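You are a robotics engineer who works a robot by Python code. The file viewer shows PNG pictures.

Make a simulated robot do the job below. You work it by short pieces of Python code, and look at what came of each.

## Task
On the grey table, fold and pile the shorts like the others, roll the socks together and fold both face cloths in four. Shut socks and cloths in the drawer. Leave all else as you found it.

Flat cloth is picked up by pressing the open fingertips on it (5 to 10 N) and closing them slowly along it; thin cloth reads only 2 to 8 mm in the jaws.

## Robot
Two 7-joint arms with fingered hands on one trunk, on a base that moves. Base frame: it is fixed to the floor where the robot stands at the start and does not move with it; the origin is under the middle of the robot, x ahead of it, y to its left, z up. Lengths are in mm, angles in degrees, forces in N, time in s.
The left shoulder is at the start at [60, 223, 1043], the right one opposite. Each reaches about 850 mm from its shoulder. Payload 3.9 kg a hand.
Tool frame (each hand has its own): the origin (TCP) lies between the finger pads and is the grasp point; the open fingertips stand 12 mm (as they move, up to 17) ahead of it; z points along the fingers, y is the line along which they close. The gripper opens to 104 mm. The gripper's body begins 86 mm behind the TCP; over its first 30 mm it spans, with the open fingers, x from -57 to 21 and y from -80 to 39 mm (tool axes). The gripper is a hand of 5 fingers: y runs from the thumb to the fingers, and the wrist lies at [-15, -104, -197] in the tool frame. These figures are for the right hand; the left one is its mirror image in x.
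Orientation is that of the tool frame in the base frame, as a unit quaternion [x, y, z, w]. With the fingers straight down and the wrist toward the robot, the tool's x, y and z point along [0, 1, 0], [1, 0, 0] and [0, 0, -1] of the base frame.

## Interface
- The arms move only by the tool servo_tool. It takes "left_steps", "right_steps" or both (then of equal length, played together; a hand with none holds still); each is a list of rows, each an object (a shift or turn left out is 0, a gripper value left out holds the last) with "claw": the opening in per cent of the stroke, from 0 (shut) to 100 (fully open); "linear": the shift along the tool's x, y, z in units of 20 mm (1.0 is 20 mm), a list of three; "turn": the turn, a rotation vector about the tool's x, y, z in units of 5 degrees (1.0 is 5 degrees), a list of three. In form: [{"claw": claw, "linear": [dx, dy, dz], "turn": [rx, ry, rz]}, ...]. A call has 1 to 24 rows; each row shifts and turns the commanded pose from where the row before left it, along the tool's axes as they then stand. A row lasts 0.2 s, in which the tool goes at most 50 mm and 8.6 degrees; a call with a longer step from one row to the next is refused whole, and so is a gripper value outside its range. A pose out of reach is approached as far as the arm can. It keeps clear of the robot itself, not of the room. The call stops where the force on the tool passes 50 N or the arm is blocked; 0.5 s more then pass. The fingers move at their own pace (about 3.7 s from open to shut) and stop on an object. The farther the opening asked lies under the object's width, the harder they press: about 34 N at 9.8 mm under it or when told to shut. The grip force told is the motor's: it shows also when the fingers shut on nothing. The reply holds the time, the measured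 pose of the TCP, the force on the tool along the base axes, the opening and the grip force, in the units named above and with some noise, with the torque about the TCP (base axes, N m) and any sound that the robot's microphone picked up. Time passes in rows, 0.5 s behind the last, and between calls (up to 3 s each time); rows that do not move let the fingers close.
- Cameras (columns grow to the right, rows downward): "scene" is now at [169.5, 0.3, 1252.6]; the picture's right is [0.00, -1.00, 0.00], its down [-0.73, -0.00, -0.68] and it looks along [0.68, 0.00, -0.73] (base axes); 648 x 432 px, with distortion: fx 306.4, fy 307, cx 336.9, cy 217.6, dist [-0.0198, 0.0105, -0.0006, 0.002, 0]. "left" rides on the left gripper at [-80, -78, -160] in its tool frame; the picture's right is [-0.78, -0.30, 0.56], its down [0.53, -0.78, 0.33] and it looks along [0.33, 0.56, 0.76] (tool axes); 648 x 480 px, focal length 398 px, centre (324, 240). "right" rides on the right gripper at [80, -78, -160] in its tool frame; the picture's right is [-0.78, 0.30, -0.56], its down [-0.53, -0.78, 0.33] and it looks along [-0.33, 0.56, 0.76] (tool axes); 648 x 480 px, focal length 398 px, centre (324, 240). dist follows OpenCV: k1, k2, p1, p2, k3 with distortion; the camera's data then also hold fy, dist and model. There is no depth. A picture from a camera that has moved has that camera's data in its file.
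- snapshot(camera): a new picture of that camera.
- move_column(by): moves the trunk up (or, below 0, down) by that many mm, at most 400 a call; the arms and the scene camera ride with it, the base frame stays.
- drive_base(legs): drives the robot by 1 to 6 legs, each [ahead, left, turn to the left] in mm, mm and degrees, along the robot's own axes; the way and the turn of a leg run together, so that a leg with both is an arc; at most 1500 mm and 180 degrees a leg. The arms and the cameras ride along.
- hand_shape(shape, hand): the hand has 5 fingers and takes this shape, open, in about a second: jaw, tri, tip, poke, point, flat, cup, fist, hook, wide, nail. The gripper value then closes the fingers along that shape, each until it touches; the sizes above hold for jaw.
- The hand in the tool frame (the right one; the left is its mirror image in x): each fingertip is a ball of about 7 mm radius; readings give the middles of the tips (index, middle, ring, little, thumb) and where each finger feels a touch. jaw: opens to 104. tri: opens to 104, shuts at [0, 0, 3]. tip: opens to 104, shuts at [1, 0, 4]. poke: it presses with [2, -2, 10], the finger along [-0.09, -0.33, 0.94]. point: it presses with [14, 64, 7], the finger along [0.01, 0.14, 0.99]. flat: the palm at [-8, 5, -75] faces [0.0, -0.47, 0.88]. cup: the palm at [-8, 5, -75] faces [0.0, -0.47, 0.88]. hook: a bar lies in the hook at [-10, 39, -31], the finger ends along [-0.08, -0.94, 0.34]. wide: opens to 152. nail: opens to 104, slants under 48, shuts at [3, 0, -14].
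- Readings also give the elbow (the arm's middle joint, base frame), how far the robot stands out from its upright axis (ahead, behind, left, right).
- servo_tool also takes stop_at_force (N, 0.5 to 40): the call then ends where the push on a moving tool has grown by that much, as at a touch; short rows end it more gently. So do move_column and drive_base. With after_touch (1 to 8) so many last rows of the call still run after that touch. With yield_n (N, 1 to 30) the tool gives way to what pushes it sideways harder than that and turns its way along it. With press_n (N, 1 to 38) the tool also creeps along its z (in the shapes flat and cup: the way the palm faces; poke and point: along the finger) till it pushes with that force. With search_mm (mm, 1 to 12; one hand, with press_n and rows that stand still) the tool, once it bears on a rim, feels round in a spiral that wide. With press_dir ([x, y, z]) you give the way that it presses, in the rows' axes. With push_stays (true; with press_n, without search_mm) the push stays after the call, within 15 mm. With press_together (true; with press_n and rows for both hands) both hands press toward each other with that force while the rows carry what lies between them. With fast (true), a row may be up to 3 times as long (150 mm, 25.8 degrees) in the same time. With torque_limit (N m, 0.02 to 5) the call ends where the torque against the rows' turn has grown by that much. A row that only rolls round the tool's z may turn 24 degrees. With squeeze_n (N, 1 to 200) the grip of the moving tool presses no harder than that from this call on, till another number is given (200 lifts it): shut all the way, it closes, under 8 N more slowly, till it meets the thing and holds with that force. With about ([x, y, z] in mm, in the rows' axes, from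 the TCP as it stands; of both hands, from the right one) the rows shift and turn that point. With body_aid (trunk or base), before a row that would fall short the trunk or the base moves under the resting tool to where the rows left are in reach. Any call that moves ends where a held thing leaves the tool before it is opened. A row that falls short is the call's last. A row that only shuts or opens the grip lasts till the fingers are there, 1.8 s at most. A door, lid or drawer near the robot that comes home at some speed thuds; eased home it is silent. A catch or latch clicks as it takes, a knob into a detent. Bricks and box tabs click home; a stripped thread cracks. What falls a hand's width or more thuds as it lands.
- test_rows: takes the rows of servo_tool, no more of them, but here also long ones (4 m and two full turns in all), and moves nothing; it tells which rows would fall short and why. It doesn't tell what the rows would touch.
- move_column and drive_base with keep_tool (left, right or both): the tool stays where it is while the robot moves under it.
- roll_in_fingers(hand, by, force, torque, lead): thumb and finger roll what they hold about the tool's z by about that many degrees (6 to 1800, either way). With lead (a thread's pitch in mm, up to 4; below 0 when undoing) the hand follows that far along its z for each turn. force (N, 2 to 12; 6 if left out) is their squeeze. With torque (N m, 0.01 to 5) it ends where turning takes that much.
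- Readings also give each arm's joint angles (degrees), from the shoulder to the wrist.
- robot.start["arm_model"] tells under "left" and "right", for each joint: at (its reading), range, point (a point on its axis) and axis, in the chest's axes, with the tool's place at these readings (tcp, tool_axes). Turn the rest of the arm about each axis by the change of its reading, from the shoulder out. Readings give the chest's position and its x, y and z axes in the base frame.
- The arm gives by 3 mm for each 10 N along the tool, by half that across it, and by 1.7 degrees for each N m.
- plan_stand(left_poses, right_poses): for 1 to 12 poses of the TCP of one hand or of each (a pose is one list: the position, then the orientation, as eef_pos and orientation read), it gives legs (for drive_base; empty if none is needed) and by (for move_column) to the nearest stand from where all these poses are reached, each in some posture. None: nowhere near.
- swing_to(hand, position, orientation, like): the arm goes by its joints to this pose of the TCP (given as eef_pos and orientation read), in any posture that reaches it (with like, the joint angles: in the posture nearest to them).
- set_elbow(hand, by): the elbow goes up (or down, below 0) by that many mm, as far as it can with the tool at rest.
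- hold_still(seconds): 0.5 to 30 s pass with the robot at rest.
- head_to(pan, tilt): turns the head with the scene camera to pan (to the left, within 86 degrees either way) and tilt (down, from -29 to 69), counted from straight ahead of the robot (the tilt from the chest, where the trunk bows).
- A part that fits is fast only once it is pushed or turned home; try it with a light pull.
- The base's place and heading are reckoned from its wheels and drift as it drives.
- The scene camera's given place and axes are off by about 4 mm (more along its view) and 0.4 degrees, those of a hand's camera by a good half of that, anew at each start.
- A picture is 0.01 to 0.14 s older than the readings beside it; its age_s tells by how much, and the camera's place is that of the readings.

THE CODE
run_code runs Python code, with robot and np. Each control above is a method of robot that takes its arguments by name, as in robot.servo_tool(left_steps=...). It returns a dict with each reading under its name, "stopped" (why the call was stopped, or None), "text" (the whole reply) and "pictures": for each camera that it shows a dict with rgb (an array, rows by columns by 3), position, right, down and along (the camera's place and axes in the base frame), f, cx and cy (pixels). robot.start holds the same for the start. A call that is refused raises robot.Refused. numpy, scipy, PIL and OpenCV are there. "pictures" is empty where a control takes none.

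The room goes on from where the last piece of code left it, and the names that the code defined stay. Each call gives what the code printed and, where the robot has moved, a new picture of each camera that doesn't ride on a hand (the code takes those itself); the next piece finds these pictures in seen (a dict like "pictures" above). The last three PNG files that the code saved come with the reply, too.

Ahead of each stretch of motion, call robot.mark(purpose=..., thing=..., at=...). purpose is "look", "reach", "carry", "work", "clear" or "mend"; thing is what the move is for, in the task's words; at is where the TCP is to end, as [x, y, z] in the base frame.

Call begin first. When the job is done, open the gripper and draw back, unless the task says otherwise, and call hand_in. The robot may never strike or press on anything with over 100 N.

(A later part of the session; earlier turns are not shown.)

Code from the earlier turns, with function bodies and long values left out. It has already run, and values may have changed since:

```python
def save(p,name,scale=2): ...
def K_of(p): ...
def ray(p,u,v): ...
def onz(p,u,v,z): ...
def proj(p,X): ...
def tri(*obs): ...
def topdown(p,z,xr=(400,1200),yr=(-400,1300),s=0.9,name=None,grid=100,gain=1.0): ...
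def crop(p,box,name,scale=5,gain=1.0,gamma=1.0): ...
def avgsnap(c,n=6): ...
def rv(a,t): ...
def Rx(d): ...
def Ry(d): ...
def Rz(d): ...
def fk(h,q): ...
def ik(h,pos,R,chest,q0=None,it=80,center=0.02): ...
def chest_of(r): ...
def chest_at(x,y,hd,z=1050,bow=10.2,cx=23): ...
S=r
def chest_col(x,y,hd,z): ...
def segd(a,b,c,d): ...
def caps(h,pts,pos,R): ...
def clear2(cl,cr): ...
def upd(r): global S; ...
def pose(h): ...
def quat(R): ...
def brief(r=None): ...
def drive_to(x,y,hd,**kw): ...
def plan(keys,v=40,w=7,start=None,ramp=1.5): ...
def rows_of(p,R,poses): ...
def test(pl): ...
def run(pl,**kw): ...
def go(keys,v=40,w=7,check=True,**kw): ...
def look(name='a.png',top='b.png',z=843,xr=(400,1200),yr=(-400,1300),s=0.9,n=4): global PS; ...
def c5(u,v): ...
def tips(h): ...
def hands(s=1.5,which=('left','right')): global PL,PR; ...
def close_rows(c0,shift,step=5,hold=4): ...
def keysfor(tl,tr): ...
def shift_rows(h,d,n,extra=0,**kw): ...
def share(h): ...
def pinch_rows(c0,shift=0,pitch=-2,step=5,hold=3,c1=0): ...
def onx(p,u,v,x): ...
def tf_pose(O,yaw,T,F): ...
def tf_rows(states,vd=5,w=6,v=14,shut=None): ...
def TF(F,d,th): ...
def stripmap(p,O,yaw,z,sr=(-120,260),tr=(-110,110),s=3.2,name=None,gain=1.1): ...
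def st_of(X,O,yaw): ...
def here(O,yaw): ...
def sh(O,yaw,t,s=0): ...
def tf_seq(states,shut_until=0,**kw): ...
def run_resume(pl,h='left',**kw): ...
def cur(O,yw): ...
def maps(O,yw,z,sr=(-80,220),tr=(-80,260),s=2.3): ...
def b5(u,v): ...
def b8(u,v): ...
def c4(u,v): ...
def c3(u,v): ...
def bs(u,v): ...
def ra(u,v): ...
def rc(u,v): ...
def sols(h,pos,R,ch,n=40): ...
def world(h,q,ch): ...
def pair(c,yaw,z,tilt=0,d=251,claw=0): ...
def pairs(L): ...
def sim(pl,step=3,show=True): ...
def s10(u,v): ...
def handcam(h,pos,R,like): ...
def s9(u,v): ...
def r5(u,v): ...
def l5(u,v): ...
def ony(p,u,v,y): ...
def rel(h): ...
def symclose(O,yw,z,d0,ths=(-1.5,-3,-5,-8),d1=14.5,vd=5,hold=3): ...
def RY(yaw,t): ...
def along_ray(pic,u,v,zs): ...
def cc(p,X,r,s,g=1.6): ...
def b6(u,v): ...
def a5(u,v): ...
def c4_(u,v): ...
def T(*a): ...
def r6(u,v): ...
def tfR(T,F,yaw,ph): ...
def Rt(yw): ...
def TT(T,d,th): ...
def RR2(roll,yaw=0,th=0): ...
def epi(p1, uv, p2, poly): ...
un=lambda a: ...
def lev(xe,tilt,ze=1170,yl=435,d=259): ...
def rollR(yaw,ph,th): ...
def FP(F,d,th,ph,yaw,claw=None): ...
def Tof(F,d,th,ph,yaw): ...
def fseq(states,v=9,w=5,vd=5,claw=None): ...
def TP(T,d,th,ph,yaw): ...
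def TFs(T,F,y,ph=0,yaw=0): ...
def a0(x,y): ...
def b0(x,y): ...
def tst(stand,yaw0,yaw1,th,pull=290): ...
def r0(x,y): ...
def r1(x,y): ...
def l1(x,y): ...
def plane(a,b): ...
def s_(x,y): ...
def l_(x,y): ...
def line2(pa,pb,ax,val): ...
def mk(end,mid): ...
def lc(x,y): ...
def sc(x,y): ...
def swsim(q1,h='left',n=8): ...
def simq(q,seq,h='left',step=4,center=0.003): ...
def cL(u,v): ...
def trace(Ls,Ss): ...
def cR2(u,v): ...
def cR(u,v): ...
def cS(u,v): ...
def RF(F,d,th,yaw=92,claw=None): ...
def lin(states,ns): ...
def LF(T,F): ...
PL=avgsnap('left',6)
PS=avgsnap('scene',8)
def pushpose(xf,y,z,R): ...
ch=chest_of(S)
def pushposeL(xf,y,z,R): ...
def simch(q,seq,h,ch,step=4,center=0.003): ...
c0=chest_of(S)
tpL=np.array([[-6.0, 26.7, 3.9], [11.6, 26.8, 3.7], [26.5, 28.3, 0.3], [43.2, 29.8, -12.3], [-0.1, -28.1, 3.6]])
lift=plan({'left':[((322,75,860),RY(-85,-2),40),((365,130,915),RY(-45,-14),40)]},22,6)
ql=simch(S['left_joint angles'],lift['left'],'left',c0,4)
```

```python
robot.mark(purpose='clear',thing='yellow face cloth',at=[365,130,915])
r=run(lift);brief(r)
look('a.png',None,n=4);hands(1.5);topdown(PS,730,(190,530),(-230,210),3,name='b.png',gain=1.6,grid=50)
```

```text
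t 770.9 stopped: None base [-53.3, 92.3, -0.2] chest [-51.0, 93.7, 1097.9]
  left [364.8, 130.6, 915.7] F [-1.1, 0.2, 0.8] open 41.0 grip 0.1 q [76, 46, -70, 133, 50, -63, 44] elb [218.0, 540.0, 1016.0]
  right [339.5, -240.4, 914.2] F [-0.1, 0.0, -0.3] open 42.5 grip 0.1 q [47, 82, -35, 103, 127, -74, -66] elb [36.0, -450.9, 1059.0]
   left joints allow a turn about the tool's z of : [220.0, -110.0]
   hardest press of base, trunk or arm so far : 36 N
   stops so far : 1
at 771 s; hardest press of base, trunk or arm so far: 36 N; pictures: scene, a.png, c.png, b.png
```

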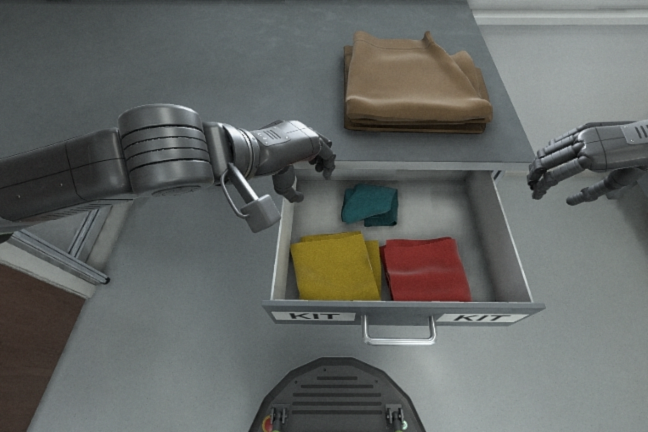

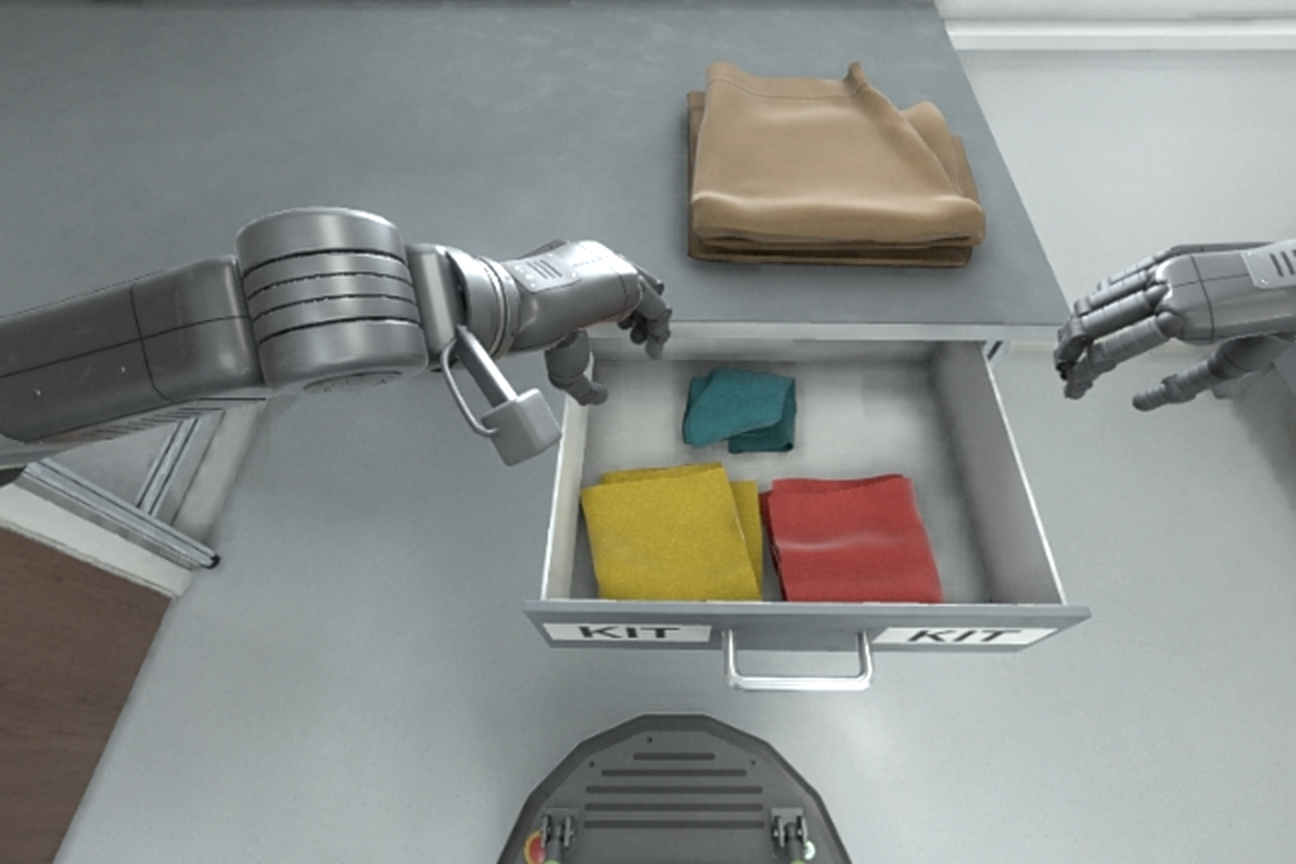

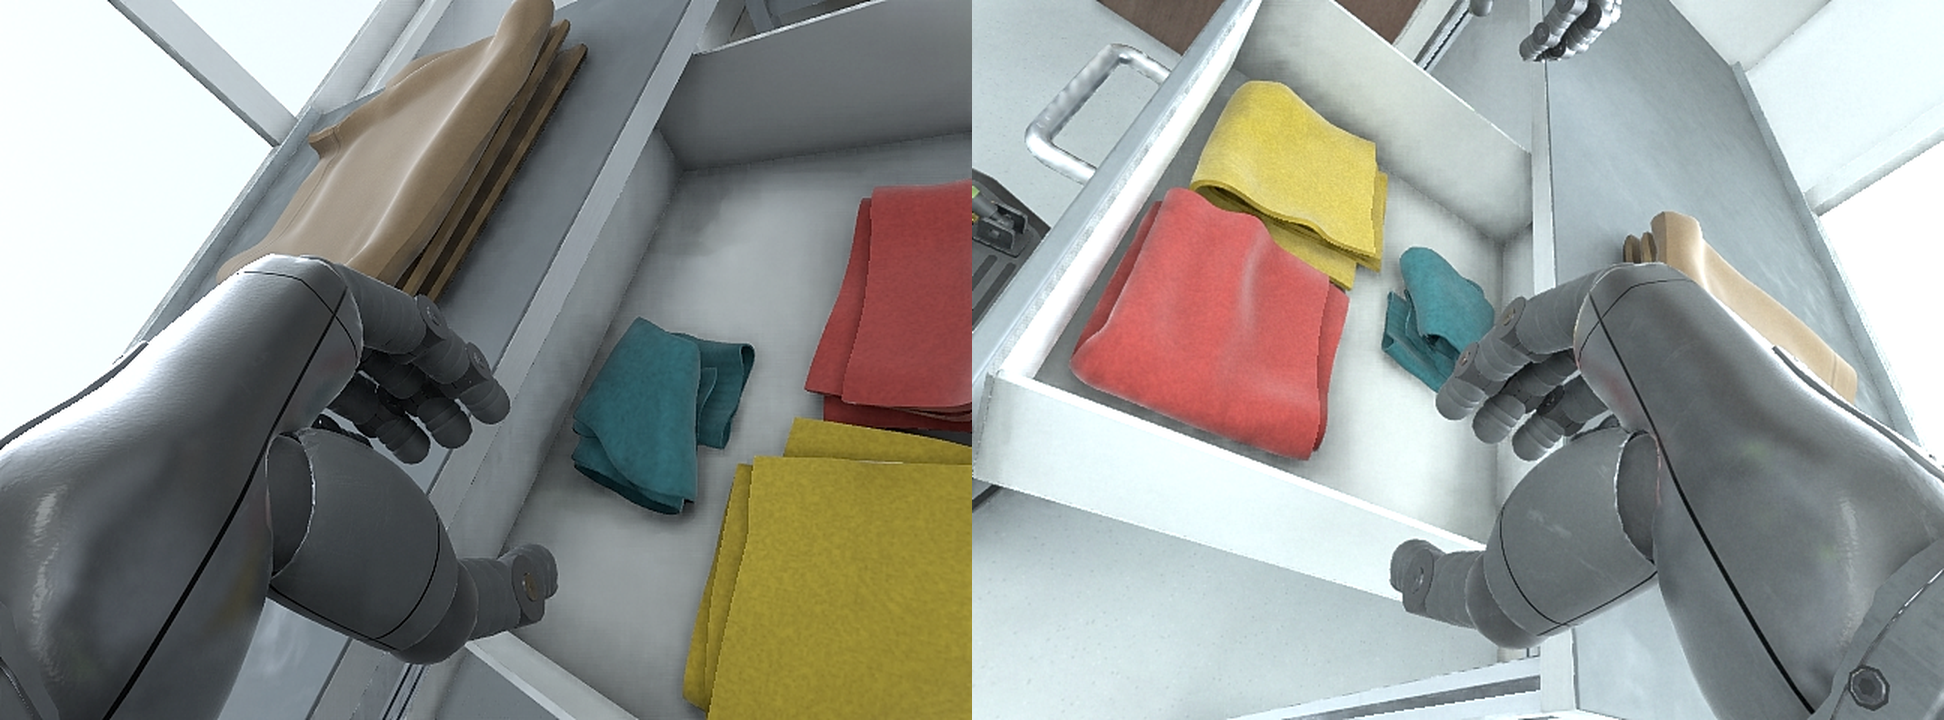

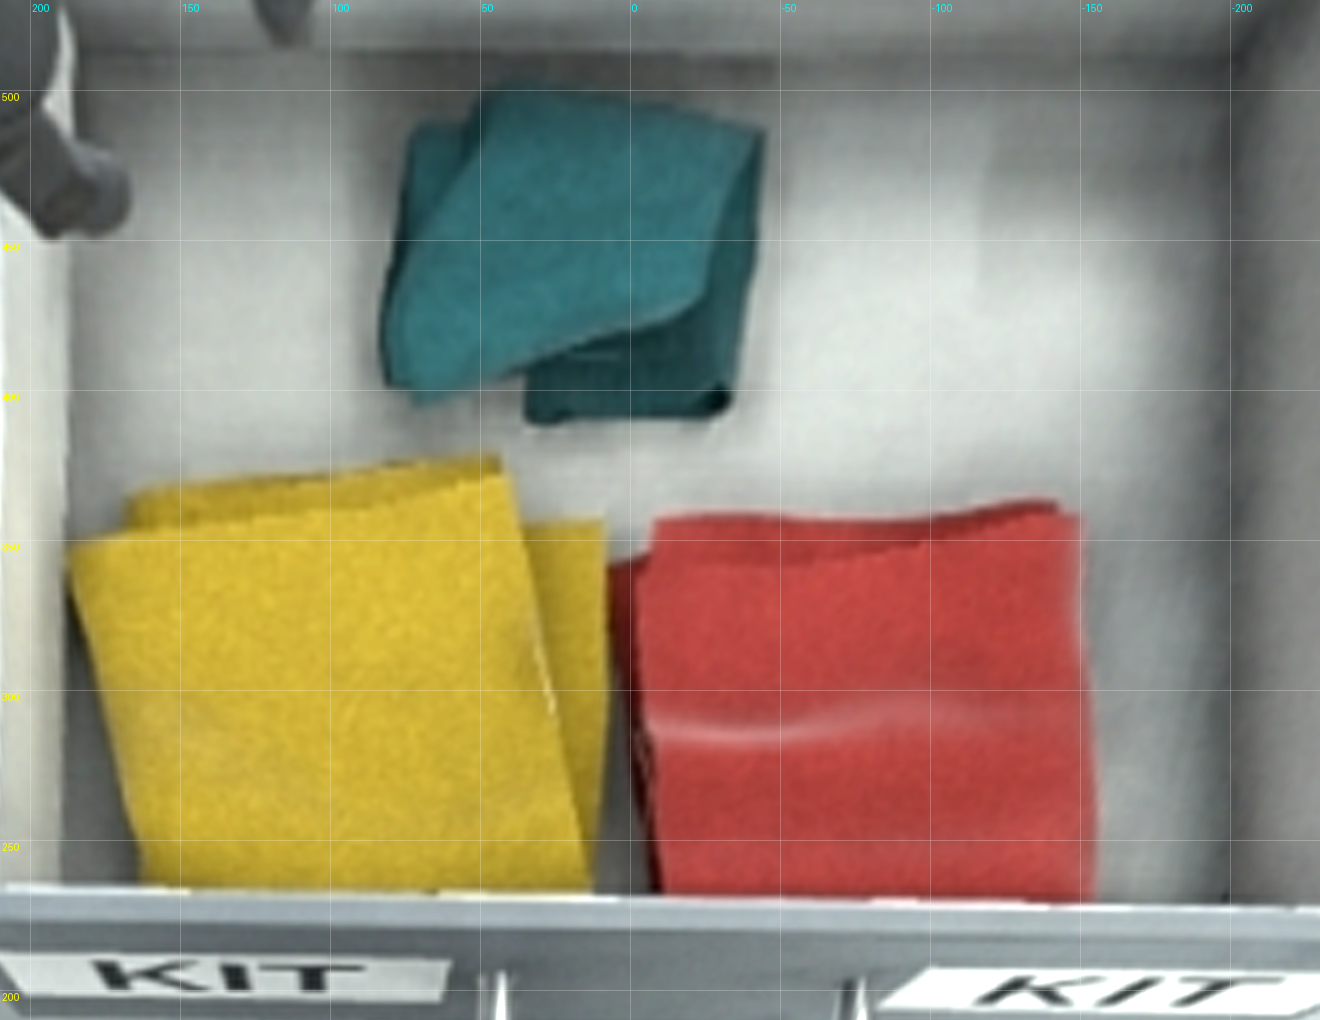

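```python
robot.mark(purpose='look',thing='floor behind the robot',at=[365,130,915])
r=upd(robot.head_to(pan=86,tilt=38))
PS=avgsnap('scene',2);crop(PS,(0,0,648,432),'a.png',2,1.25,0.85)
topdown(PS,0,(-1800,600),(-200,2200),0.4,name='b.png',gain=1.3,grid=200)
```

```text
at 773 s; hardest press of base, trunk or arm so far: 36 N; pictures: scene, a.png, b.png
```

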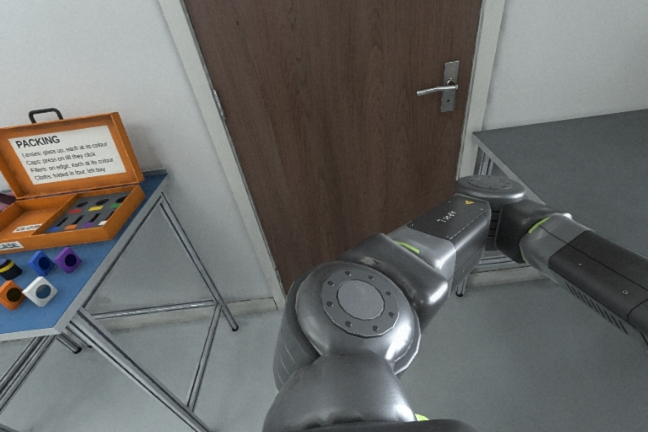

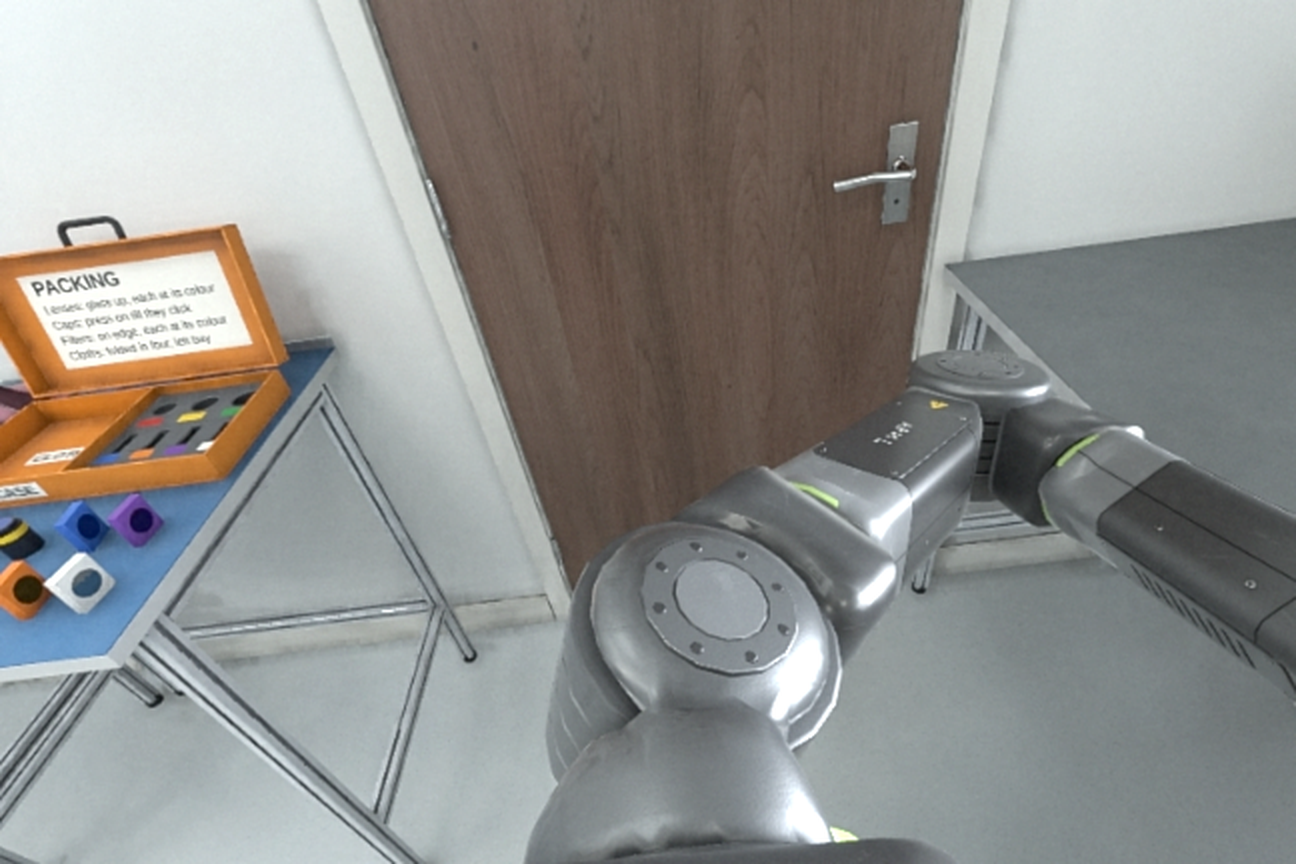

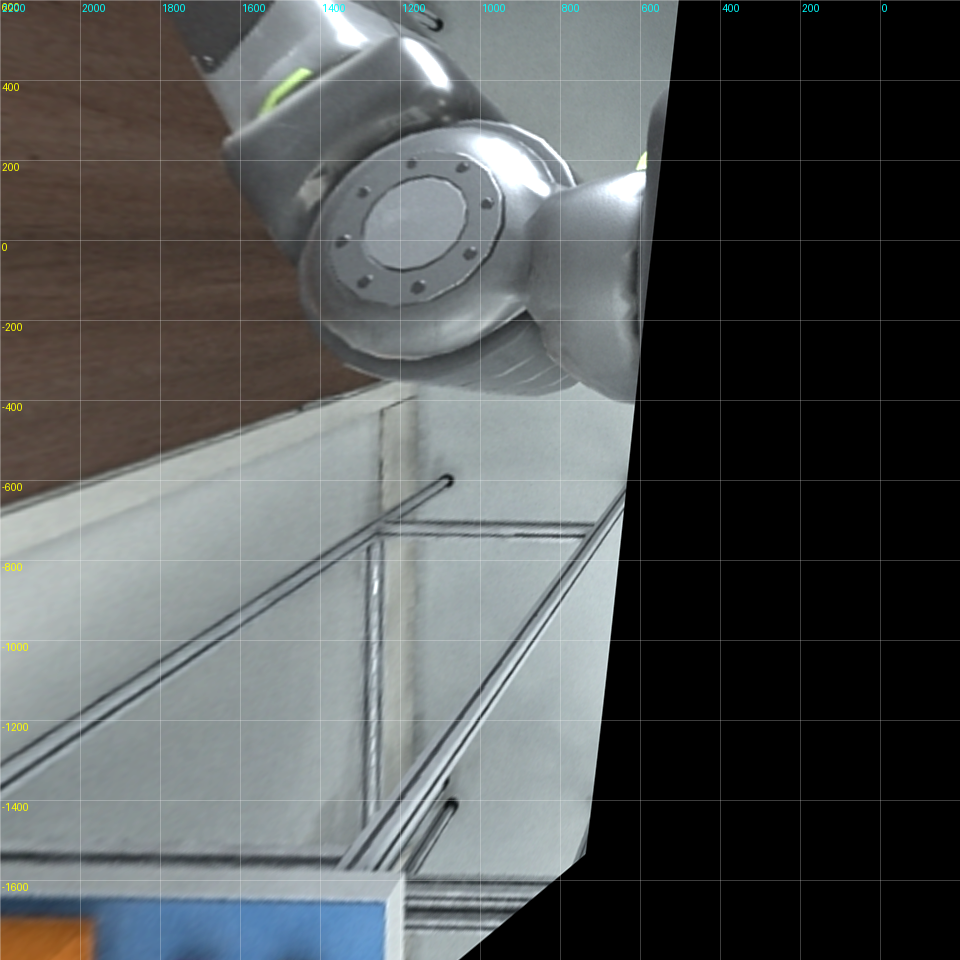

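```python
print([onz(PS,55,330,z).round().tolist() for z in (780,850)],[onz(PS,167,172,z).round().tolist() for z in (780,850)])
robot.mark(purpose='reach',thing='drawer',at=[175,130,915])
upd(robot.head_to(pan=0,tilt=44))
r=upd(robot.drive_base(legs=[[-190,0,0]]));brief(r)
look('a.png',None,n=3);hands(1.5)
```

```text
[[-662.0, 602.0, 780.0], [-576.0, 547.0, 850.0]] [[-669.0, 1310.0, 780.0], [-582.0, 1163.0, 850.0]]
t 776.9 stopped: None base [-249.4, 97.6, -0.3] chest [-245.0, 94.3, 1097.9]
  left [170.7, 133.0, 915.7] F [-1.0, 0.4, 0.8] open 41.0 grip 0.0 q [76, 46, -70, 133, 50, -63, 43] elb [23.0, 541.0, 1016.0]
  right [146.9, -237.9, 914.9] F [-0.3, -0.2, -0.2] open 42.5 grip 0.0 q [47, 82, -35, 103, 127, -74, -66] elb [-155.0, -450.0, 1059.0]
   hardest press of base, trunk or arm so far : 36 N
   stops so far : 1
at 777 s; hardest press of base, trunk or arm so far: 36 N; pictures: scene, a.png, c.png
```

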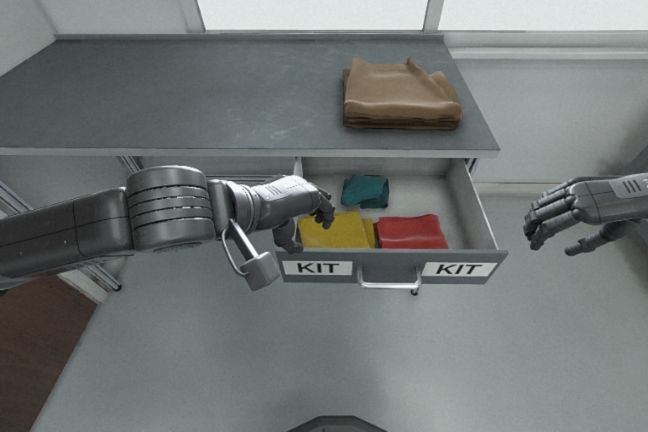

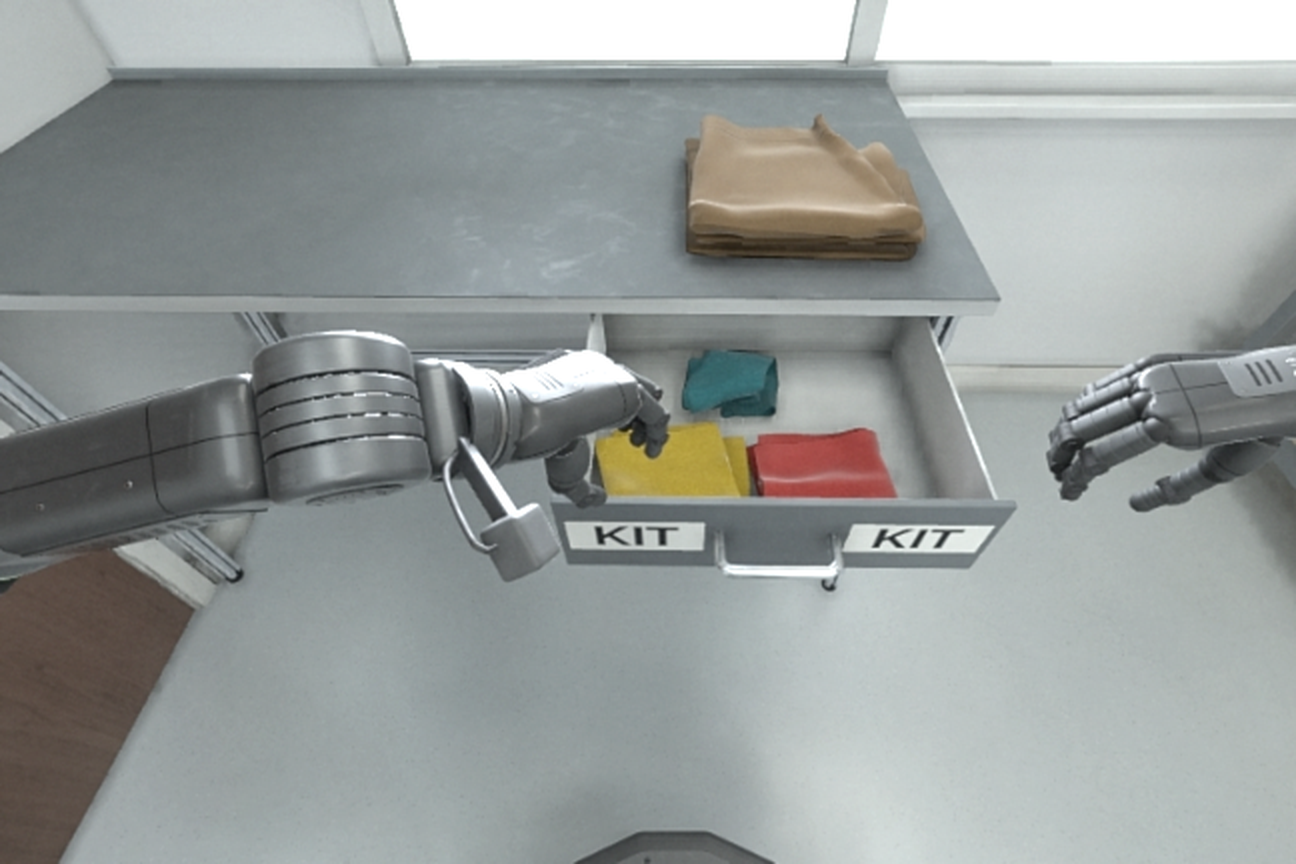

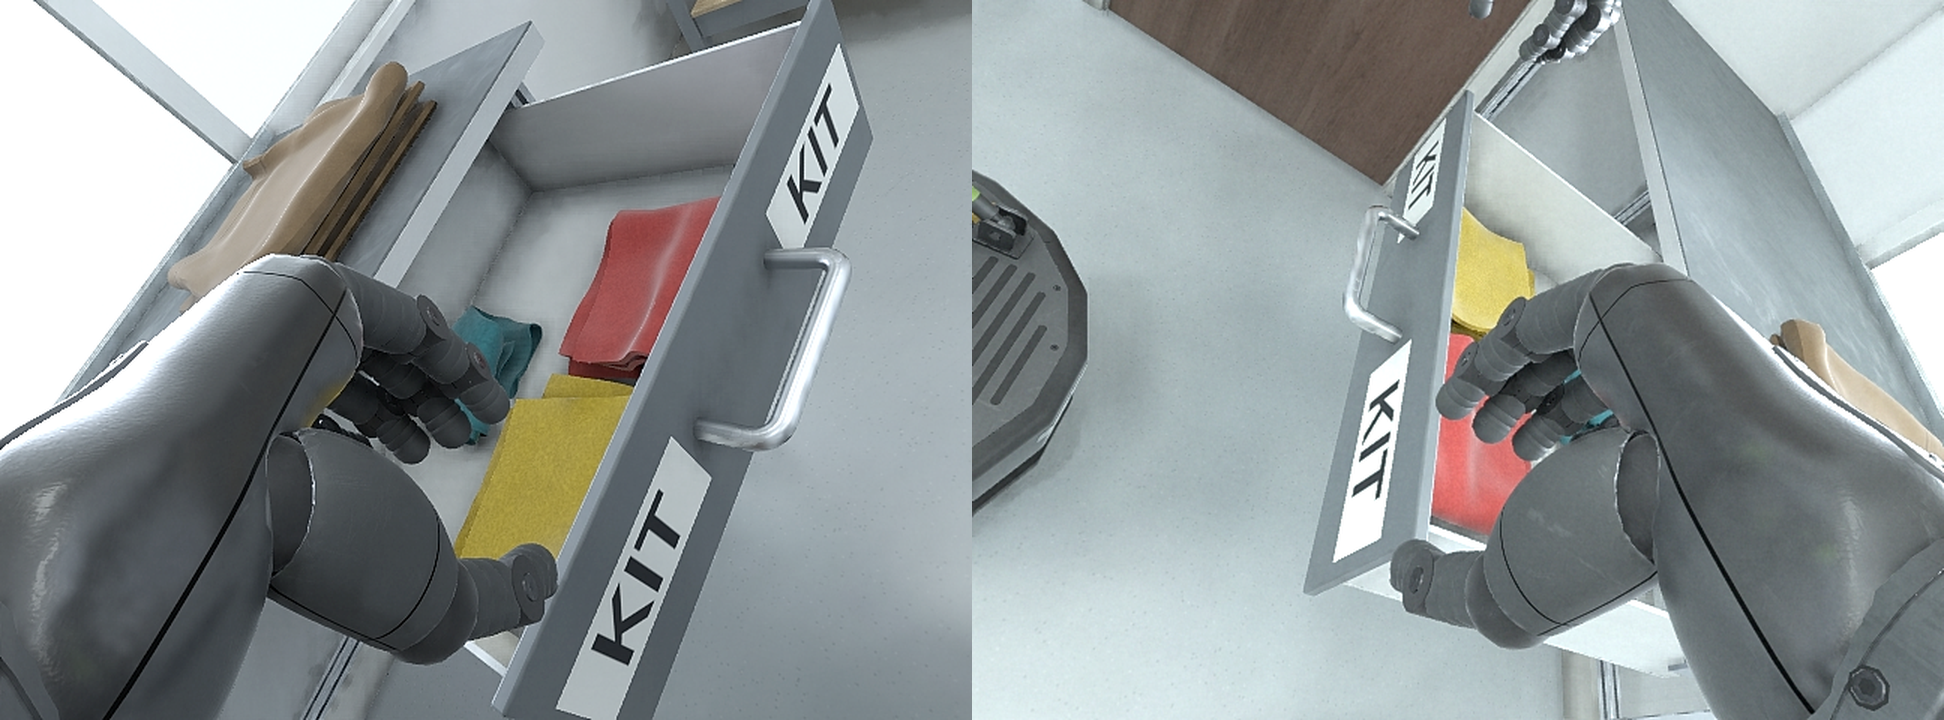

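```python
print('panel top',onz(PS,553/2,503/2,828).round(),onz(PS,1016/2,506/2,828).round(),'bottom',onx(PS,568/2,563/2,200).round(),'post',tri((PS,718/2,535/2),(PL,700/1.5,432/1.5)))
print('table edge',onz(PS,300,148.5,853).round(),onz(PS,499,150,853).round())
R=RY(-20,-48);p1,k=pushposeL(186,128,768,R);p2,_=pushposeL(448,128,768,R);print(k,p1.round(),p2.round(),(tpL@R.T+p1).round())
K={'left':[((p1[0]-4,p1[1]+8,835),RY(-29,-33),40),(p1+[0,0,4],R,40),(p1+[30,0,0],R,40),(p2,R,40)]}
pl=plan(K,[22,18,8,16],5,ramp=2.5);print(len(pl['left']),test(pl));sim(pl,3)
for s in pl['left'][:16]: 
    t=tpL@s[1].T+s[0];k=t[:,0].argmax();print(t[k].round(),end=' ')
```

```text
panel top [190. 204. 828.] [ 186. -219.  828.] bottom [200. 209. 694.] post (array([196.8,  49. , 760.5]), [0.6, 0.6])
table edge [458. 179. 853.] [ 451. -282.  853.]
2 [152. 110. 747.] [414. 110. 747.] [[169.  97. 764.]
 [175. 113. 765.]
 [179. 128. 768.]
 [177. 147. 778.]
 [137. 115. 724.]]
31 every row is in reach
0 l e0 q[75, 46, -70, 133, 47, -63, 44] elb[19, 540, 1013] wr[71, 249, 1076] gap 281
3 l e0 q[60, 45, -74, 140, 14, -65, 59] elb[-7, 536, 952] wr[17, 238, 1007] gap 263
6 l e0 q[41, 42, -77, 137, -22, -64, 69] elb[-57, 520, 884] wr[-22, 221, 921] gap 268
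9 l e0 q[28, 38, -77, 126, -48, -58, 81] elb[-103, 503, 845] wr[-39, 207, 840] gap 289
12 l e0 q[24, 35, -75, 118, -59, -55, 88] elb[-117, 488, 829] wr[-33, 198, 802] gap 296
15 l e0 q[26, 33, -72, 114, -56, -52, 89] elb[-105, 482, 829] wr[-2, 198, 802] gap 300
18 l e0 q[30, 31, -69, 108, -52, -47, 89] elb[-83, 471, 832] wr[45, 198, 802] gap 286
21 l e0 q[34, 28, -67, 100, -50, -42, 90] elb[-60, 457, 836] wr[93, 198, 802] gap 277
24 l e0 q[38, 25, -65, 91, -48, -36, 91] elb[-38, 440, 841] wr[140, 198, 802] gap 275
27 l e0 q[42, 21, -62, 81, -49, -30, 93] elb[-16, 418, 847] wr[187, 198, 802] gap 279
30 l e0 q[44, 18, -60, 74, -51, -25, 95] elb[-3, 401, 851] wr[216, 198, 802] gap 284
[218. 145. 932.] [212. 145. 924.] [204. 145. 910.] [196. 145. 895.] [190. 146. 880.] [185. 146. 864.] [183. 146. 848.] [182. 146. 831.] [180. 145. 814.] [179. 127. 787.] [179. 128. 773.] [185. 128. 770.] [193. 128. 769.] [200. 128. 768.] [208. 128. 768.] [223. 128. 768.]
at 777 s; hardest press of base, trunk or arm so far: 36 N; pictures: scene
```

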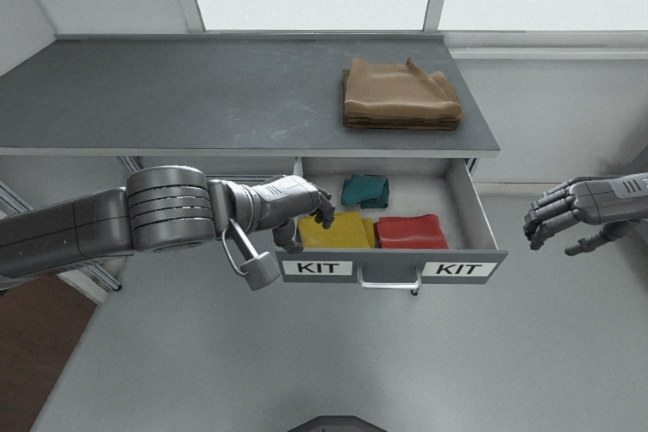

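```python
p1,k=pushposeL(180,128,768,R);p2,_=pushposeL(448,128,768,R)
K={'left':[((p1[0]-2,p1[1]+8,826),RY(-28,-37),40),(p1+[0,0,4],R,40),(p1+[30,0,0],R,40),(p2,R,40)]}
pl=plan(K,[22,18,8,16],5,ramp=2.5);t=test(pl);print(len(pl['left']),t)
for s in pl['left'][:14]: 
    tt=tpL@s[1].T+s[0];k=tt[:,0].argmax();print(tt[k].round(),end=' ')
if not isinstance(t,dict):
    robot.mark(purpose='reach',thing='drawer',at=p1.round().tolist())
    n=[i for i,s in enumerate(pl['left']) if s[0][2]<p1[2]+5][0]+1
    r=run({'left':pl['left'][:n]});brief(r);print(tips('left'))
    if not r['stopped'] and not any('short' in k for k in r) and abs(r['left_force'][0])<5:
        robot.mark(purpose='work',thing='drawer: push shut',at=p2.round().tolist())
        r=run({'left':pl['left'][n:]});brief(r);print(tips('left'))
    look('a.png',None,n=2);hands(1.5)
```

```text
32 every row is in reach
[218. 146. 932.] [212. 146. 925.] [204. 146. 912.] [195. 146. 899.] [188. 147. 884.] [183. 147. 870.] [179. 148. 854.] [177. 147. 838.] [175. 147. 821.] [174. 128. 794.] [173. 127. 777.] [176. 128. 770.] [184. 128. 769.] [192. 128. 768.] t 780.5 stopped: None base [-249.4, 97.6, -0.3] chest [-244.7, 94.1, 1097.5]
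  left [150.0, 109.6, 749.6] F [-1.5, 0.7, 1.7] open 41.0 grip 0.1 q [26, 36, -79, 120, -60, -60, 89] elb [-110.0, 494.0, 833.0]
  right [147.0, -237.8, 914.8] F [-0.2, -0.4, -0.2] open 42.5 grip 0.1 q [47, 82, -35, 103, 127, -74, -65] elb [-154.0, -450.0, 1058.0]
   left joints allow a turn about the tool's z of : [200.0, -100.0]
   hardest press of base, trunk or arm so far : 36 N
   stops so far : 1
[[168.5  96.  767.1]
 [174.1 112.4 766.7]
 [177.2 127.9 770.2]
 [175.7 144.4 780.8]
 [133.5 115.9 725.1]]
t 784.9 stopped: None base [-249.4, 97.6, -0.3] chest [-244.0, 93.6, 1097.4]
  left [414.3, 110.6, 748.8] F [-3.6, 1.1, 2.2] open 41.4 grip 0.1 q [50, 21, -70, 75, -51, -31, 103] elb [14.0, 416.0, 870.0]
  right [147.6, -237.8, 914.5] F [0.0, -0.1, -0.1] open 42.5 grip 0.0 q [47, 82, -35, 104, 127, -74, -65] elb [-154.0, -450.0, 1058.0]
   left_touch : [None, None, [32.2, 35.5, 3.4], None, None]
   left joints allow a turn about the tool's z of : [310.0, -120.0]
   hardest press of base, trunk or arm so far : 36 N
   stops so far : 1
[[432.8  97.3 766.6]
 [438.2 113.9 766.1]
 [442.7 130.9 770.1]
 [439.3 145.9 779.9]
 [398.  116.5 724.1]]
at 785 s; hardest press of base, trunk or arm so far: 36 N; pictures: scene, a.png, c.png
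```

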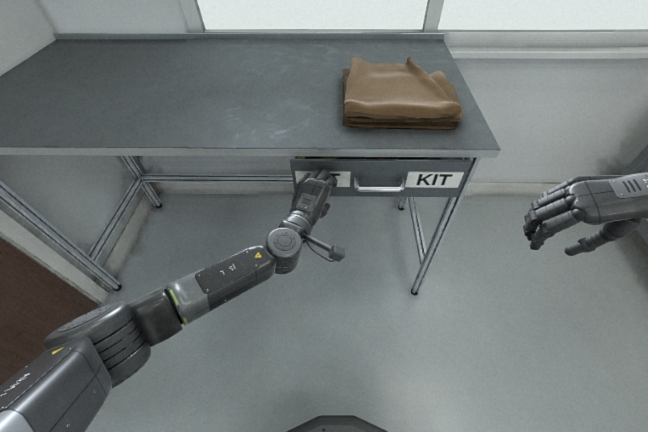

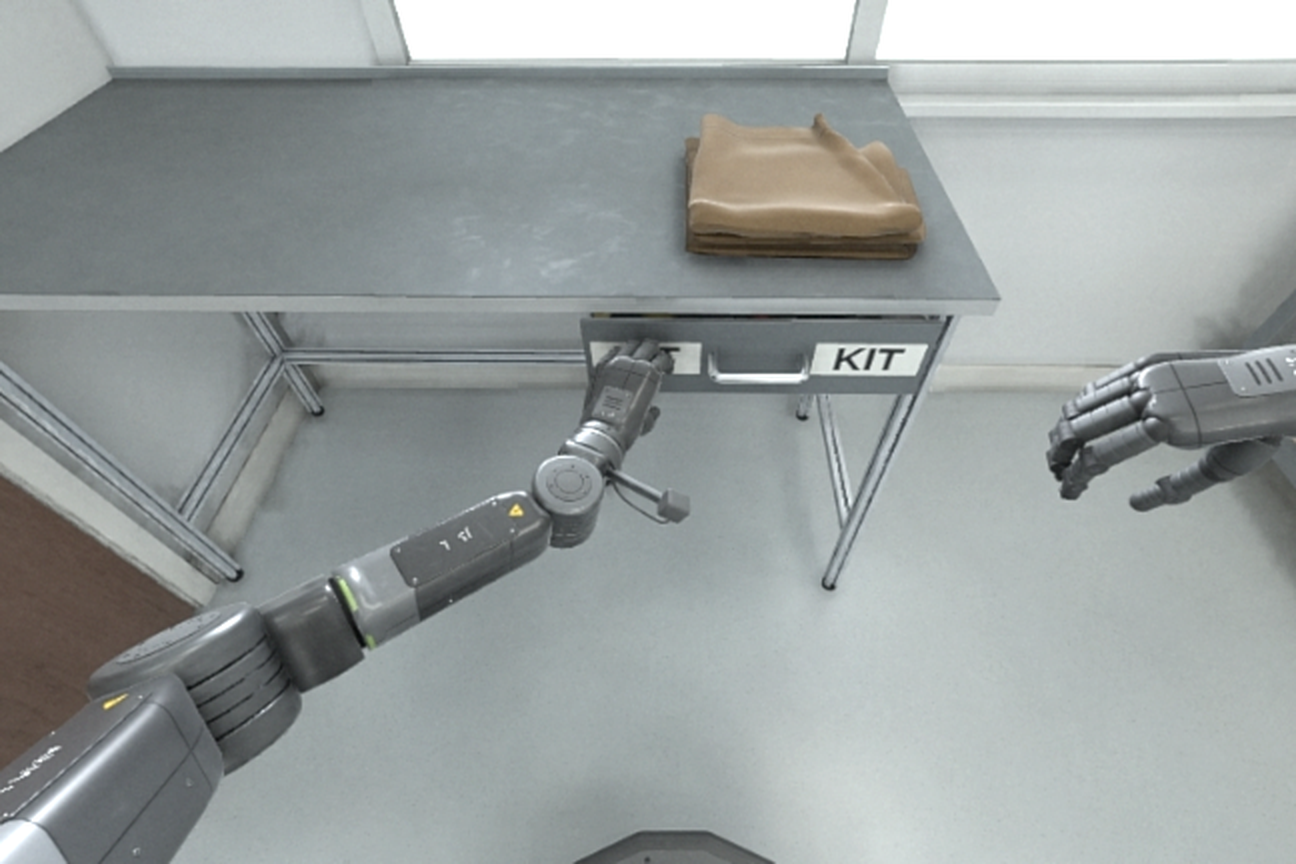

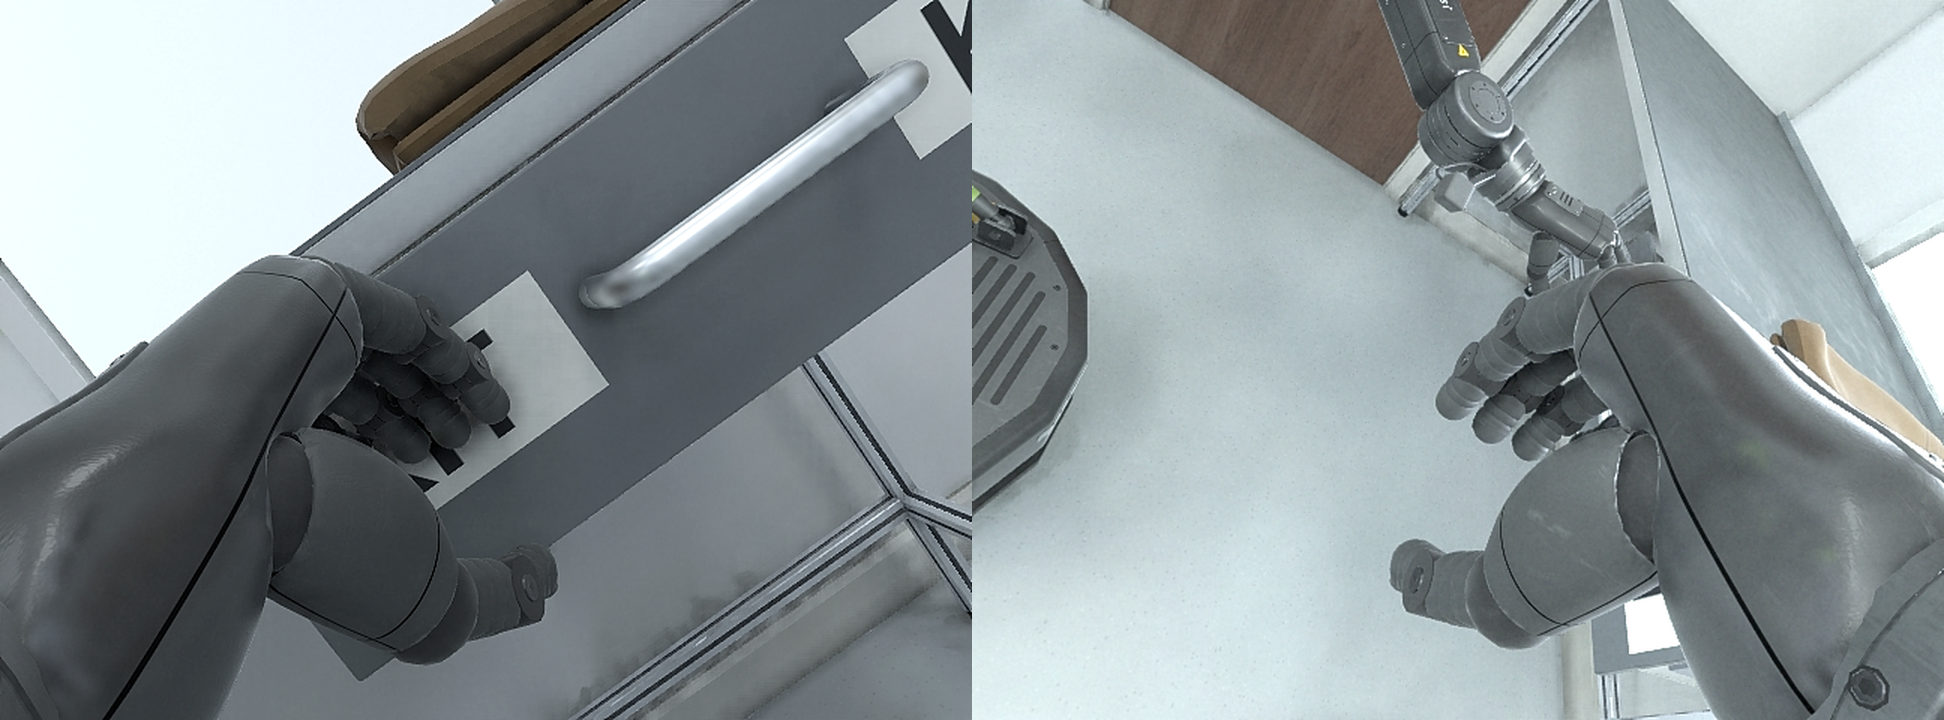

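```python
p0,R0=pose('left')
xs=np.cumsum([4,4,3.5,3,2.5,2,2,2,2,2,2,2,2,2])
robot.mark(purpose='work',thing='drawer: push shut',at=(p0+[21,0,0]).round().tolist())
r=run({'left':[(p0+[x,0,0],R0,None) for x in xs]},stop_at_force=6);brief(r);print(tips('left'));print(r['text'][:300])
look('a.png',None,n=2);hands(1.5,('left',))
```

```text
t 787.5 stopped: stopped in row 10 (left hand): the force on the tool changed by as much as was asked; the commanded pose now lies on the row's line, as far along as the tool got base [-249.5, 97.6, -0.3] chest [-244.2, 93.6, 1097.4]
  left [435.6, 110.0, 748.8] F [-6.0, 1.0, 1.8] open 41.0 grip 0.2 q [51, 18, -68, 69, -53, -28, 105] elb [23.0, 402.0, 872.0]
  right [147.4, -237.9, 914.6] F [-0.2, -0.4, 0.0] open 42.5 grip 0.1 q [47, 82, -35, 104, 127, -74, -65] elb [-154.0, -450.0, 1058.0]
   left_touch : [None, [14.4, 45.8, -1.2], [32.0, 33.2, 3.1], None, None]
   left joints allow a turn about the tool's z of : [310.0, -130.0]
   heard : click
   hardest press of base, trunk or arm so far : 36 N
   stops so far : 1
[[454.1  96.7 766.6]
 [460.  113.6 767.1]
 [460.7 130.  767.7]
 [460.5 145.3 780. ]
 [419.3 115.9 724.1]]
t: 787.5
left_eef_pos: [435.6, 110.0, 748.8]
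left_orientation: [0.744, 0.527, 0.236, 0.336]
left_force: [-6.0, 1.0, 1.8]
left_moment: [0.07, 0.08, 0.05]
left_opening: 41.0
left_finger_force: 0.2
left_shape: jaw
left_fingertips: [[-6.4, 27.8, 4.6], [11.5, 28.2, 4.2], [27.1, 25.5, 0.1], [41.5, 31.2, -
at 787 s; hardest press of base, trunk or arm so far: 36 N; pictures: scene, a.png, c.png
```

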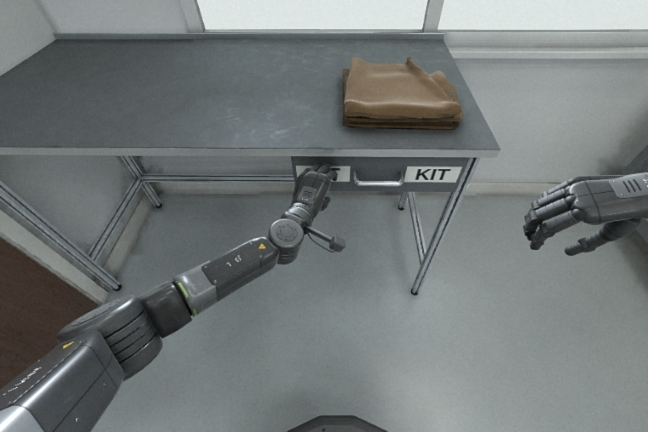

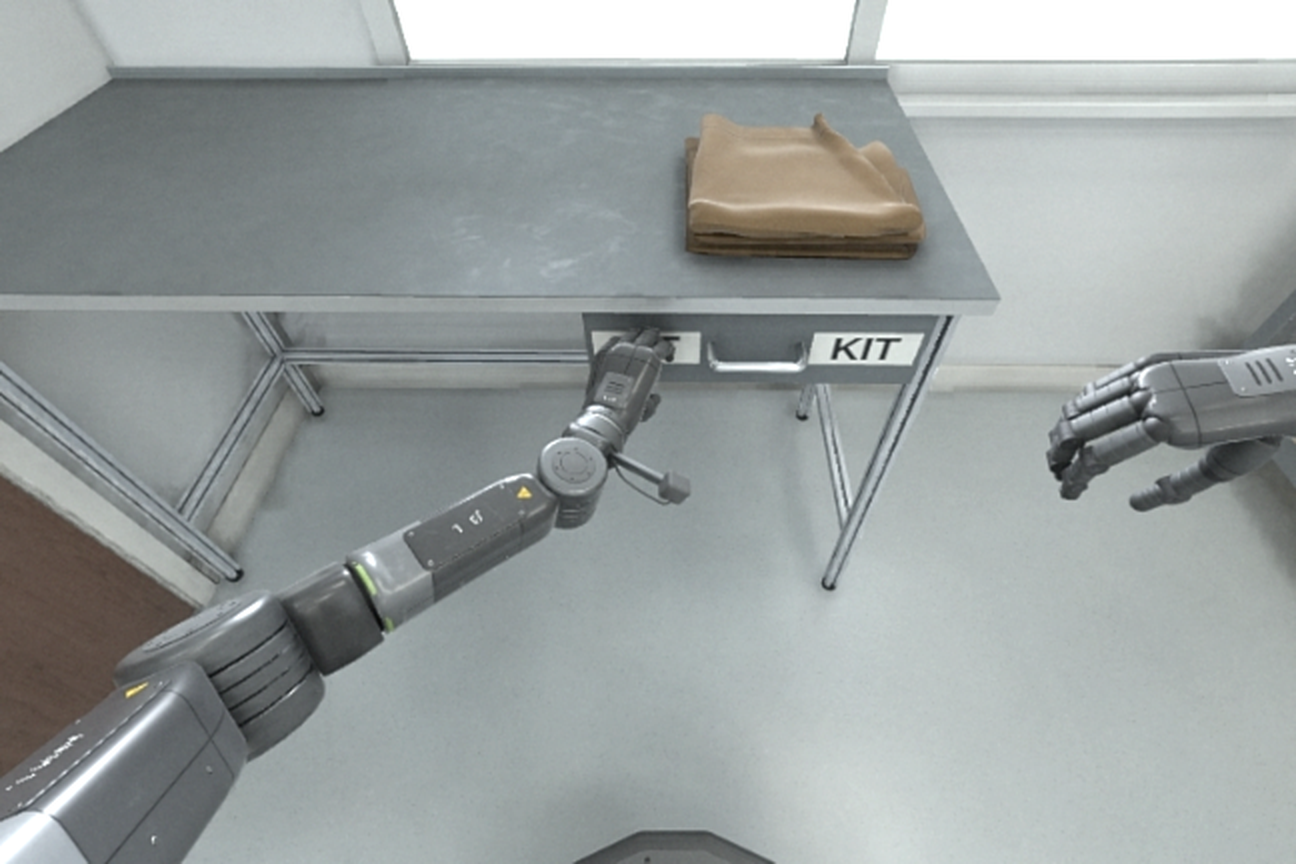

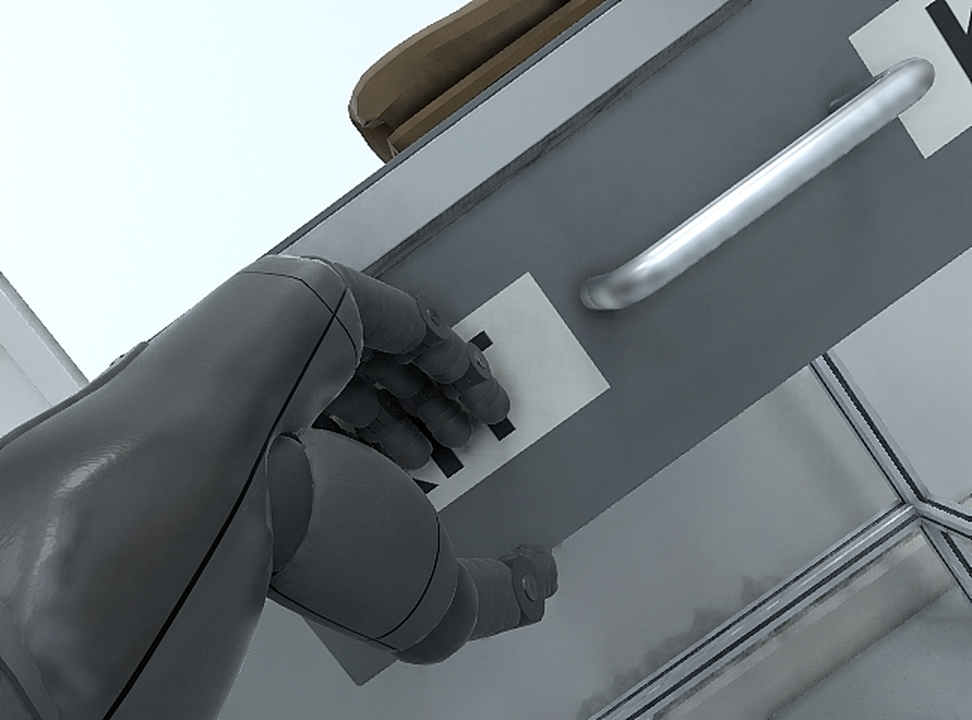

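```python
p0,R0=pose('left')
pl=plan({'left':[(p0+[-50,8,4],R0,60),((240,270,860),RY(-14,-34),60)]},[18,28],5,ramp=2);t=test(pl);print(t)
if not isinstance(t,dict):
    robot.mark(purpose='clear',thing='drawer',at=[240,270,860])
    r=run(pl);brief(r)
    look('a.png',None,n=4);hands(1.5);crop(PS,(270,40,520,215),'b.png',5,1.35,0.85)
    print('label corner',onx(PS,701/2,333/2,469).round())
```

```text
every row is in reach
t 790.6 stopped: None base [-249.4, 97.6, -0.3] chest [-244.7, 94.9, 1098.0]
  left [242.0, 271.0, 861.1] F [-1.3, 0.4, 1.5] open 63.0 grip 0.1 q [54, 64, -71, 133, -4, -54, 78] elb [-82.0, 604.0, 989.0]
  right [147.2, -237.5, 914.7] F [-0.2, 0.0, 0.1] open 42.5 grip 0.2 q [47, 82, -35, 103, 127, -74, -66] elb [-155.0, -450.0, 1059.0]
   left joints allow a turn about the tool's z of : [50.0, -70.0]
   hardest press of base, trunk or arm so far : 36 N
   stops so far : 1
label corner [469.  59. 788.]
at 791 s; hardest press of base, trunk or arm so far: 36 N; pictures: scene, a.png, c.png, b.png
```

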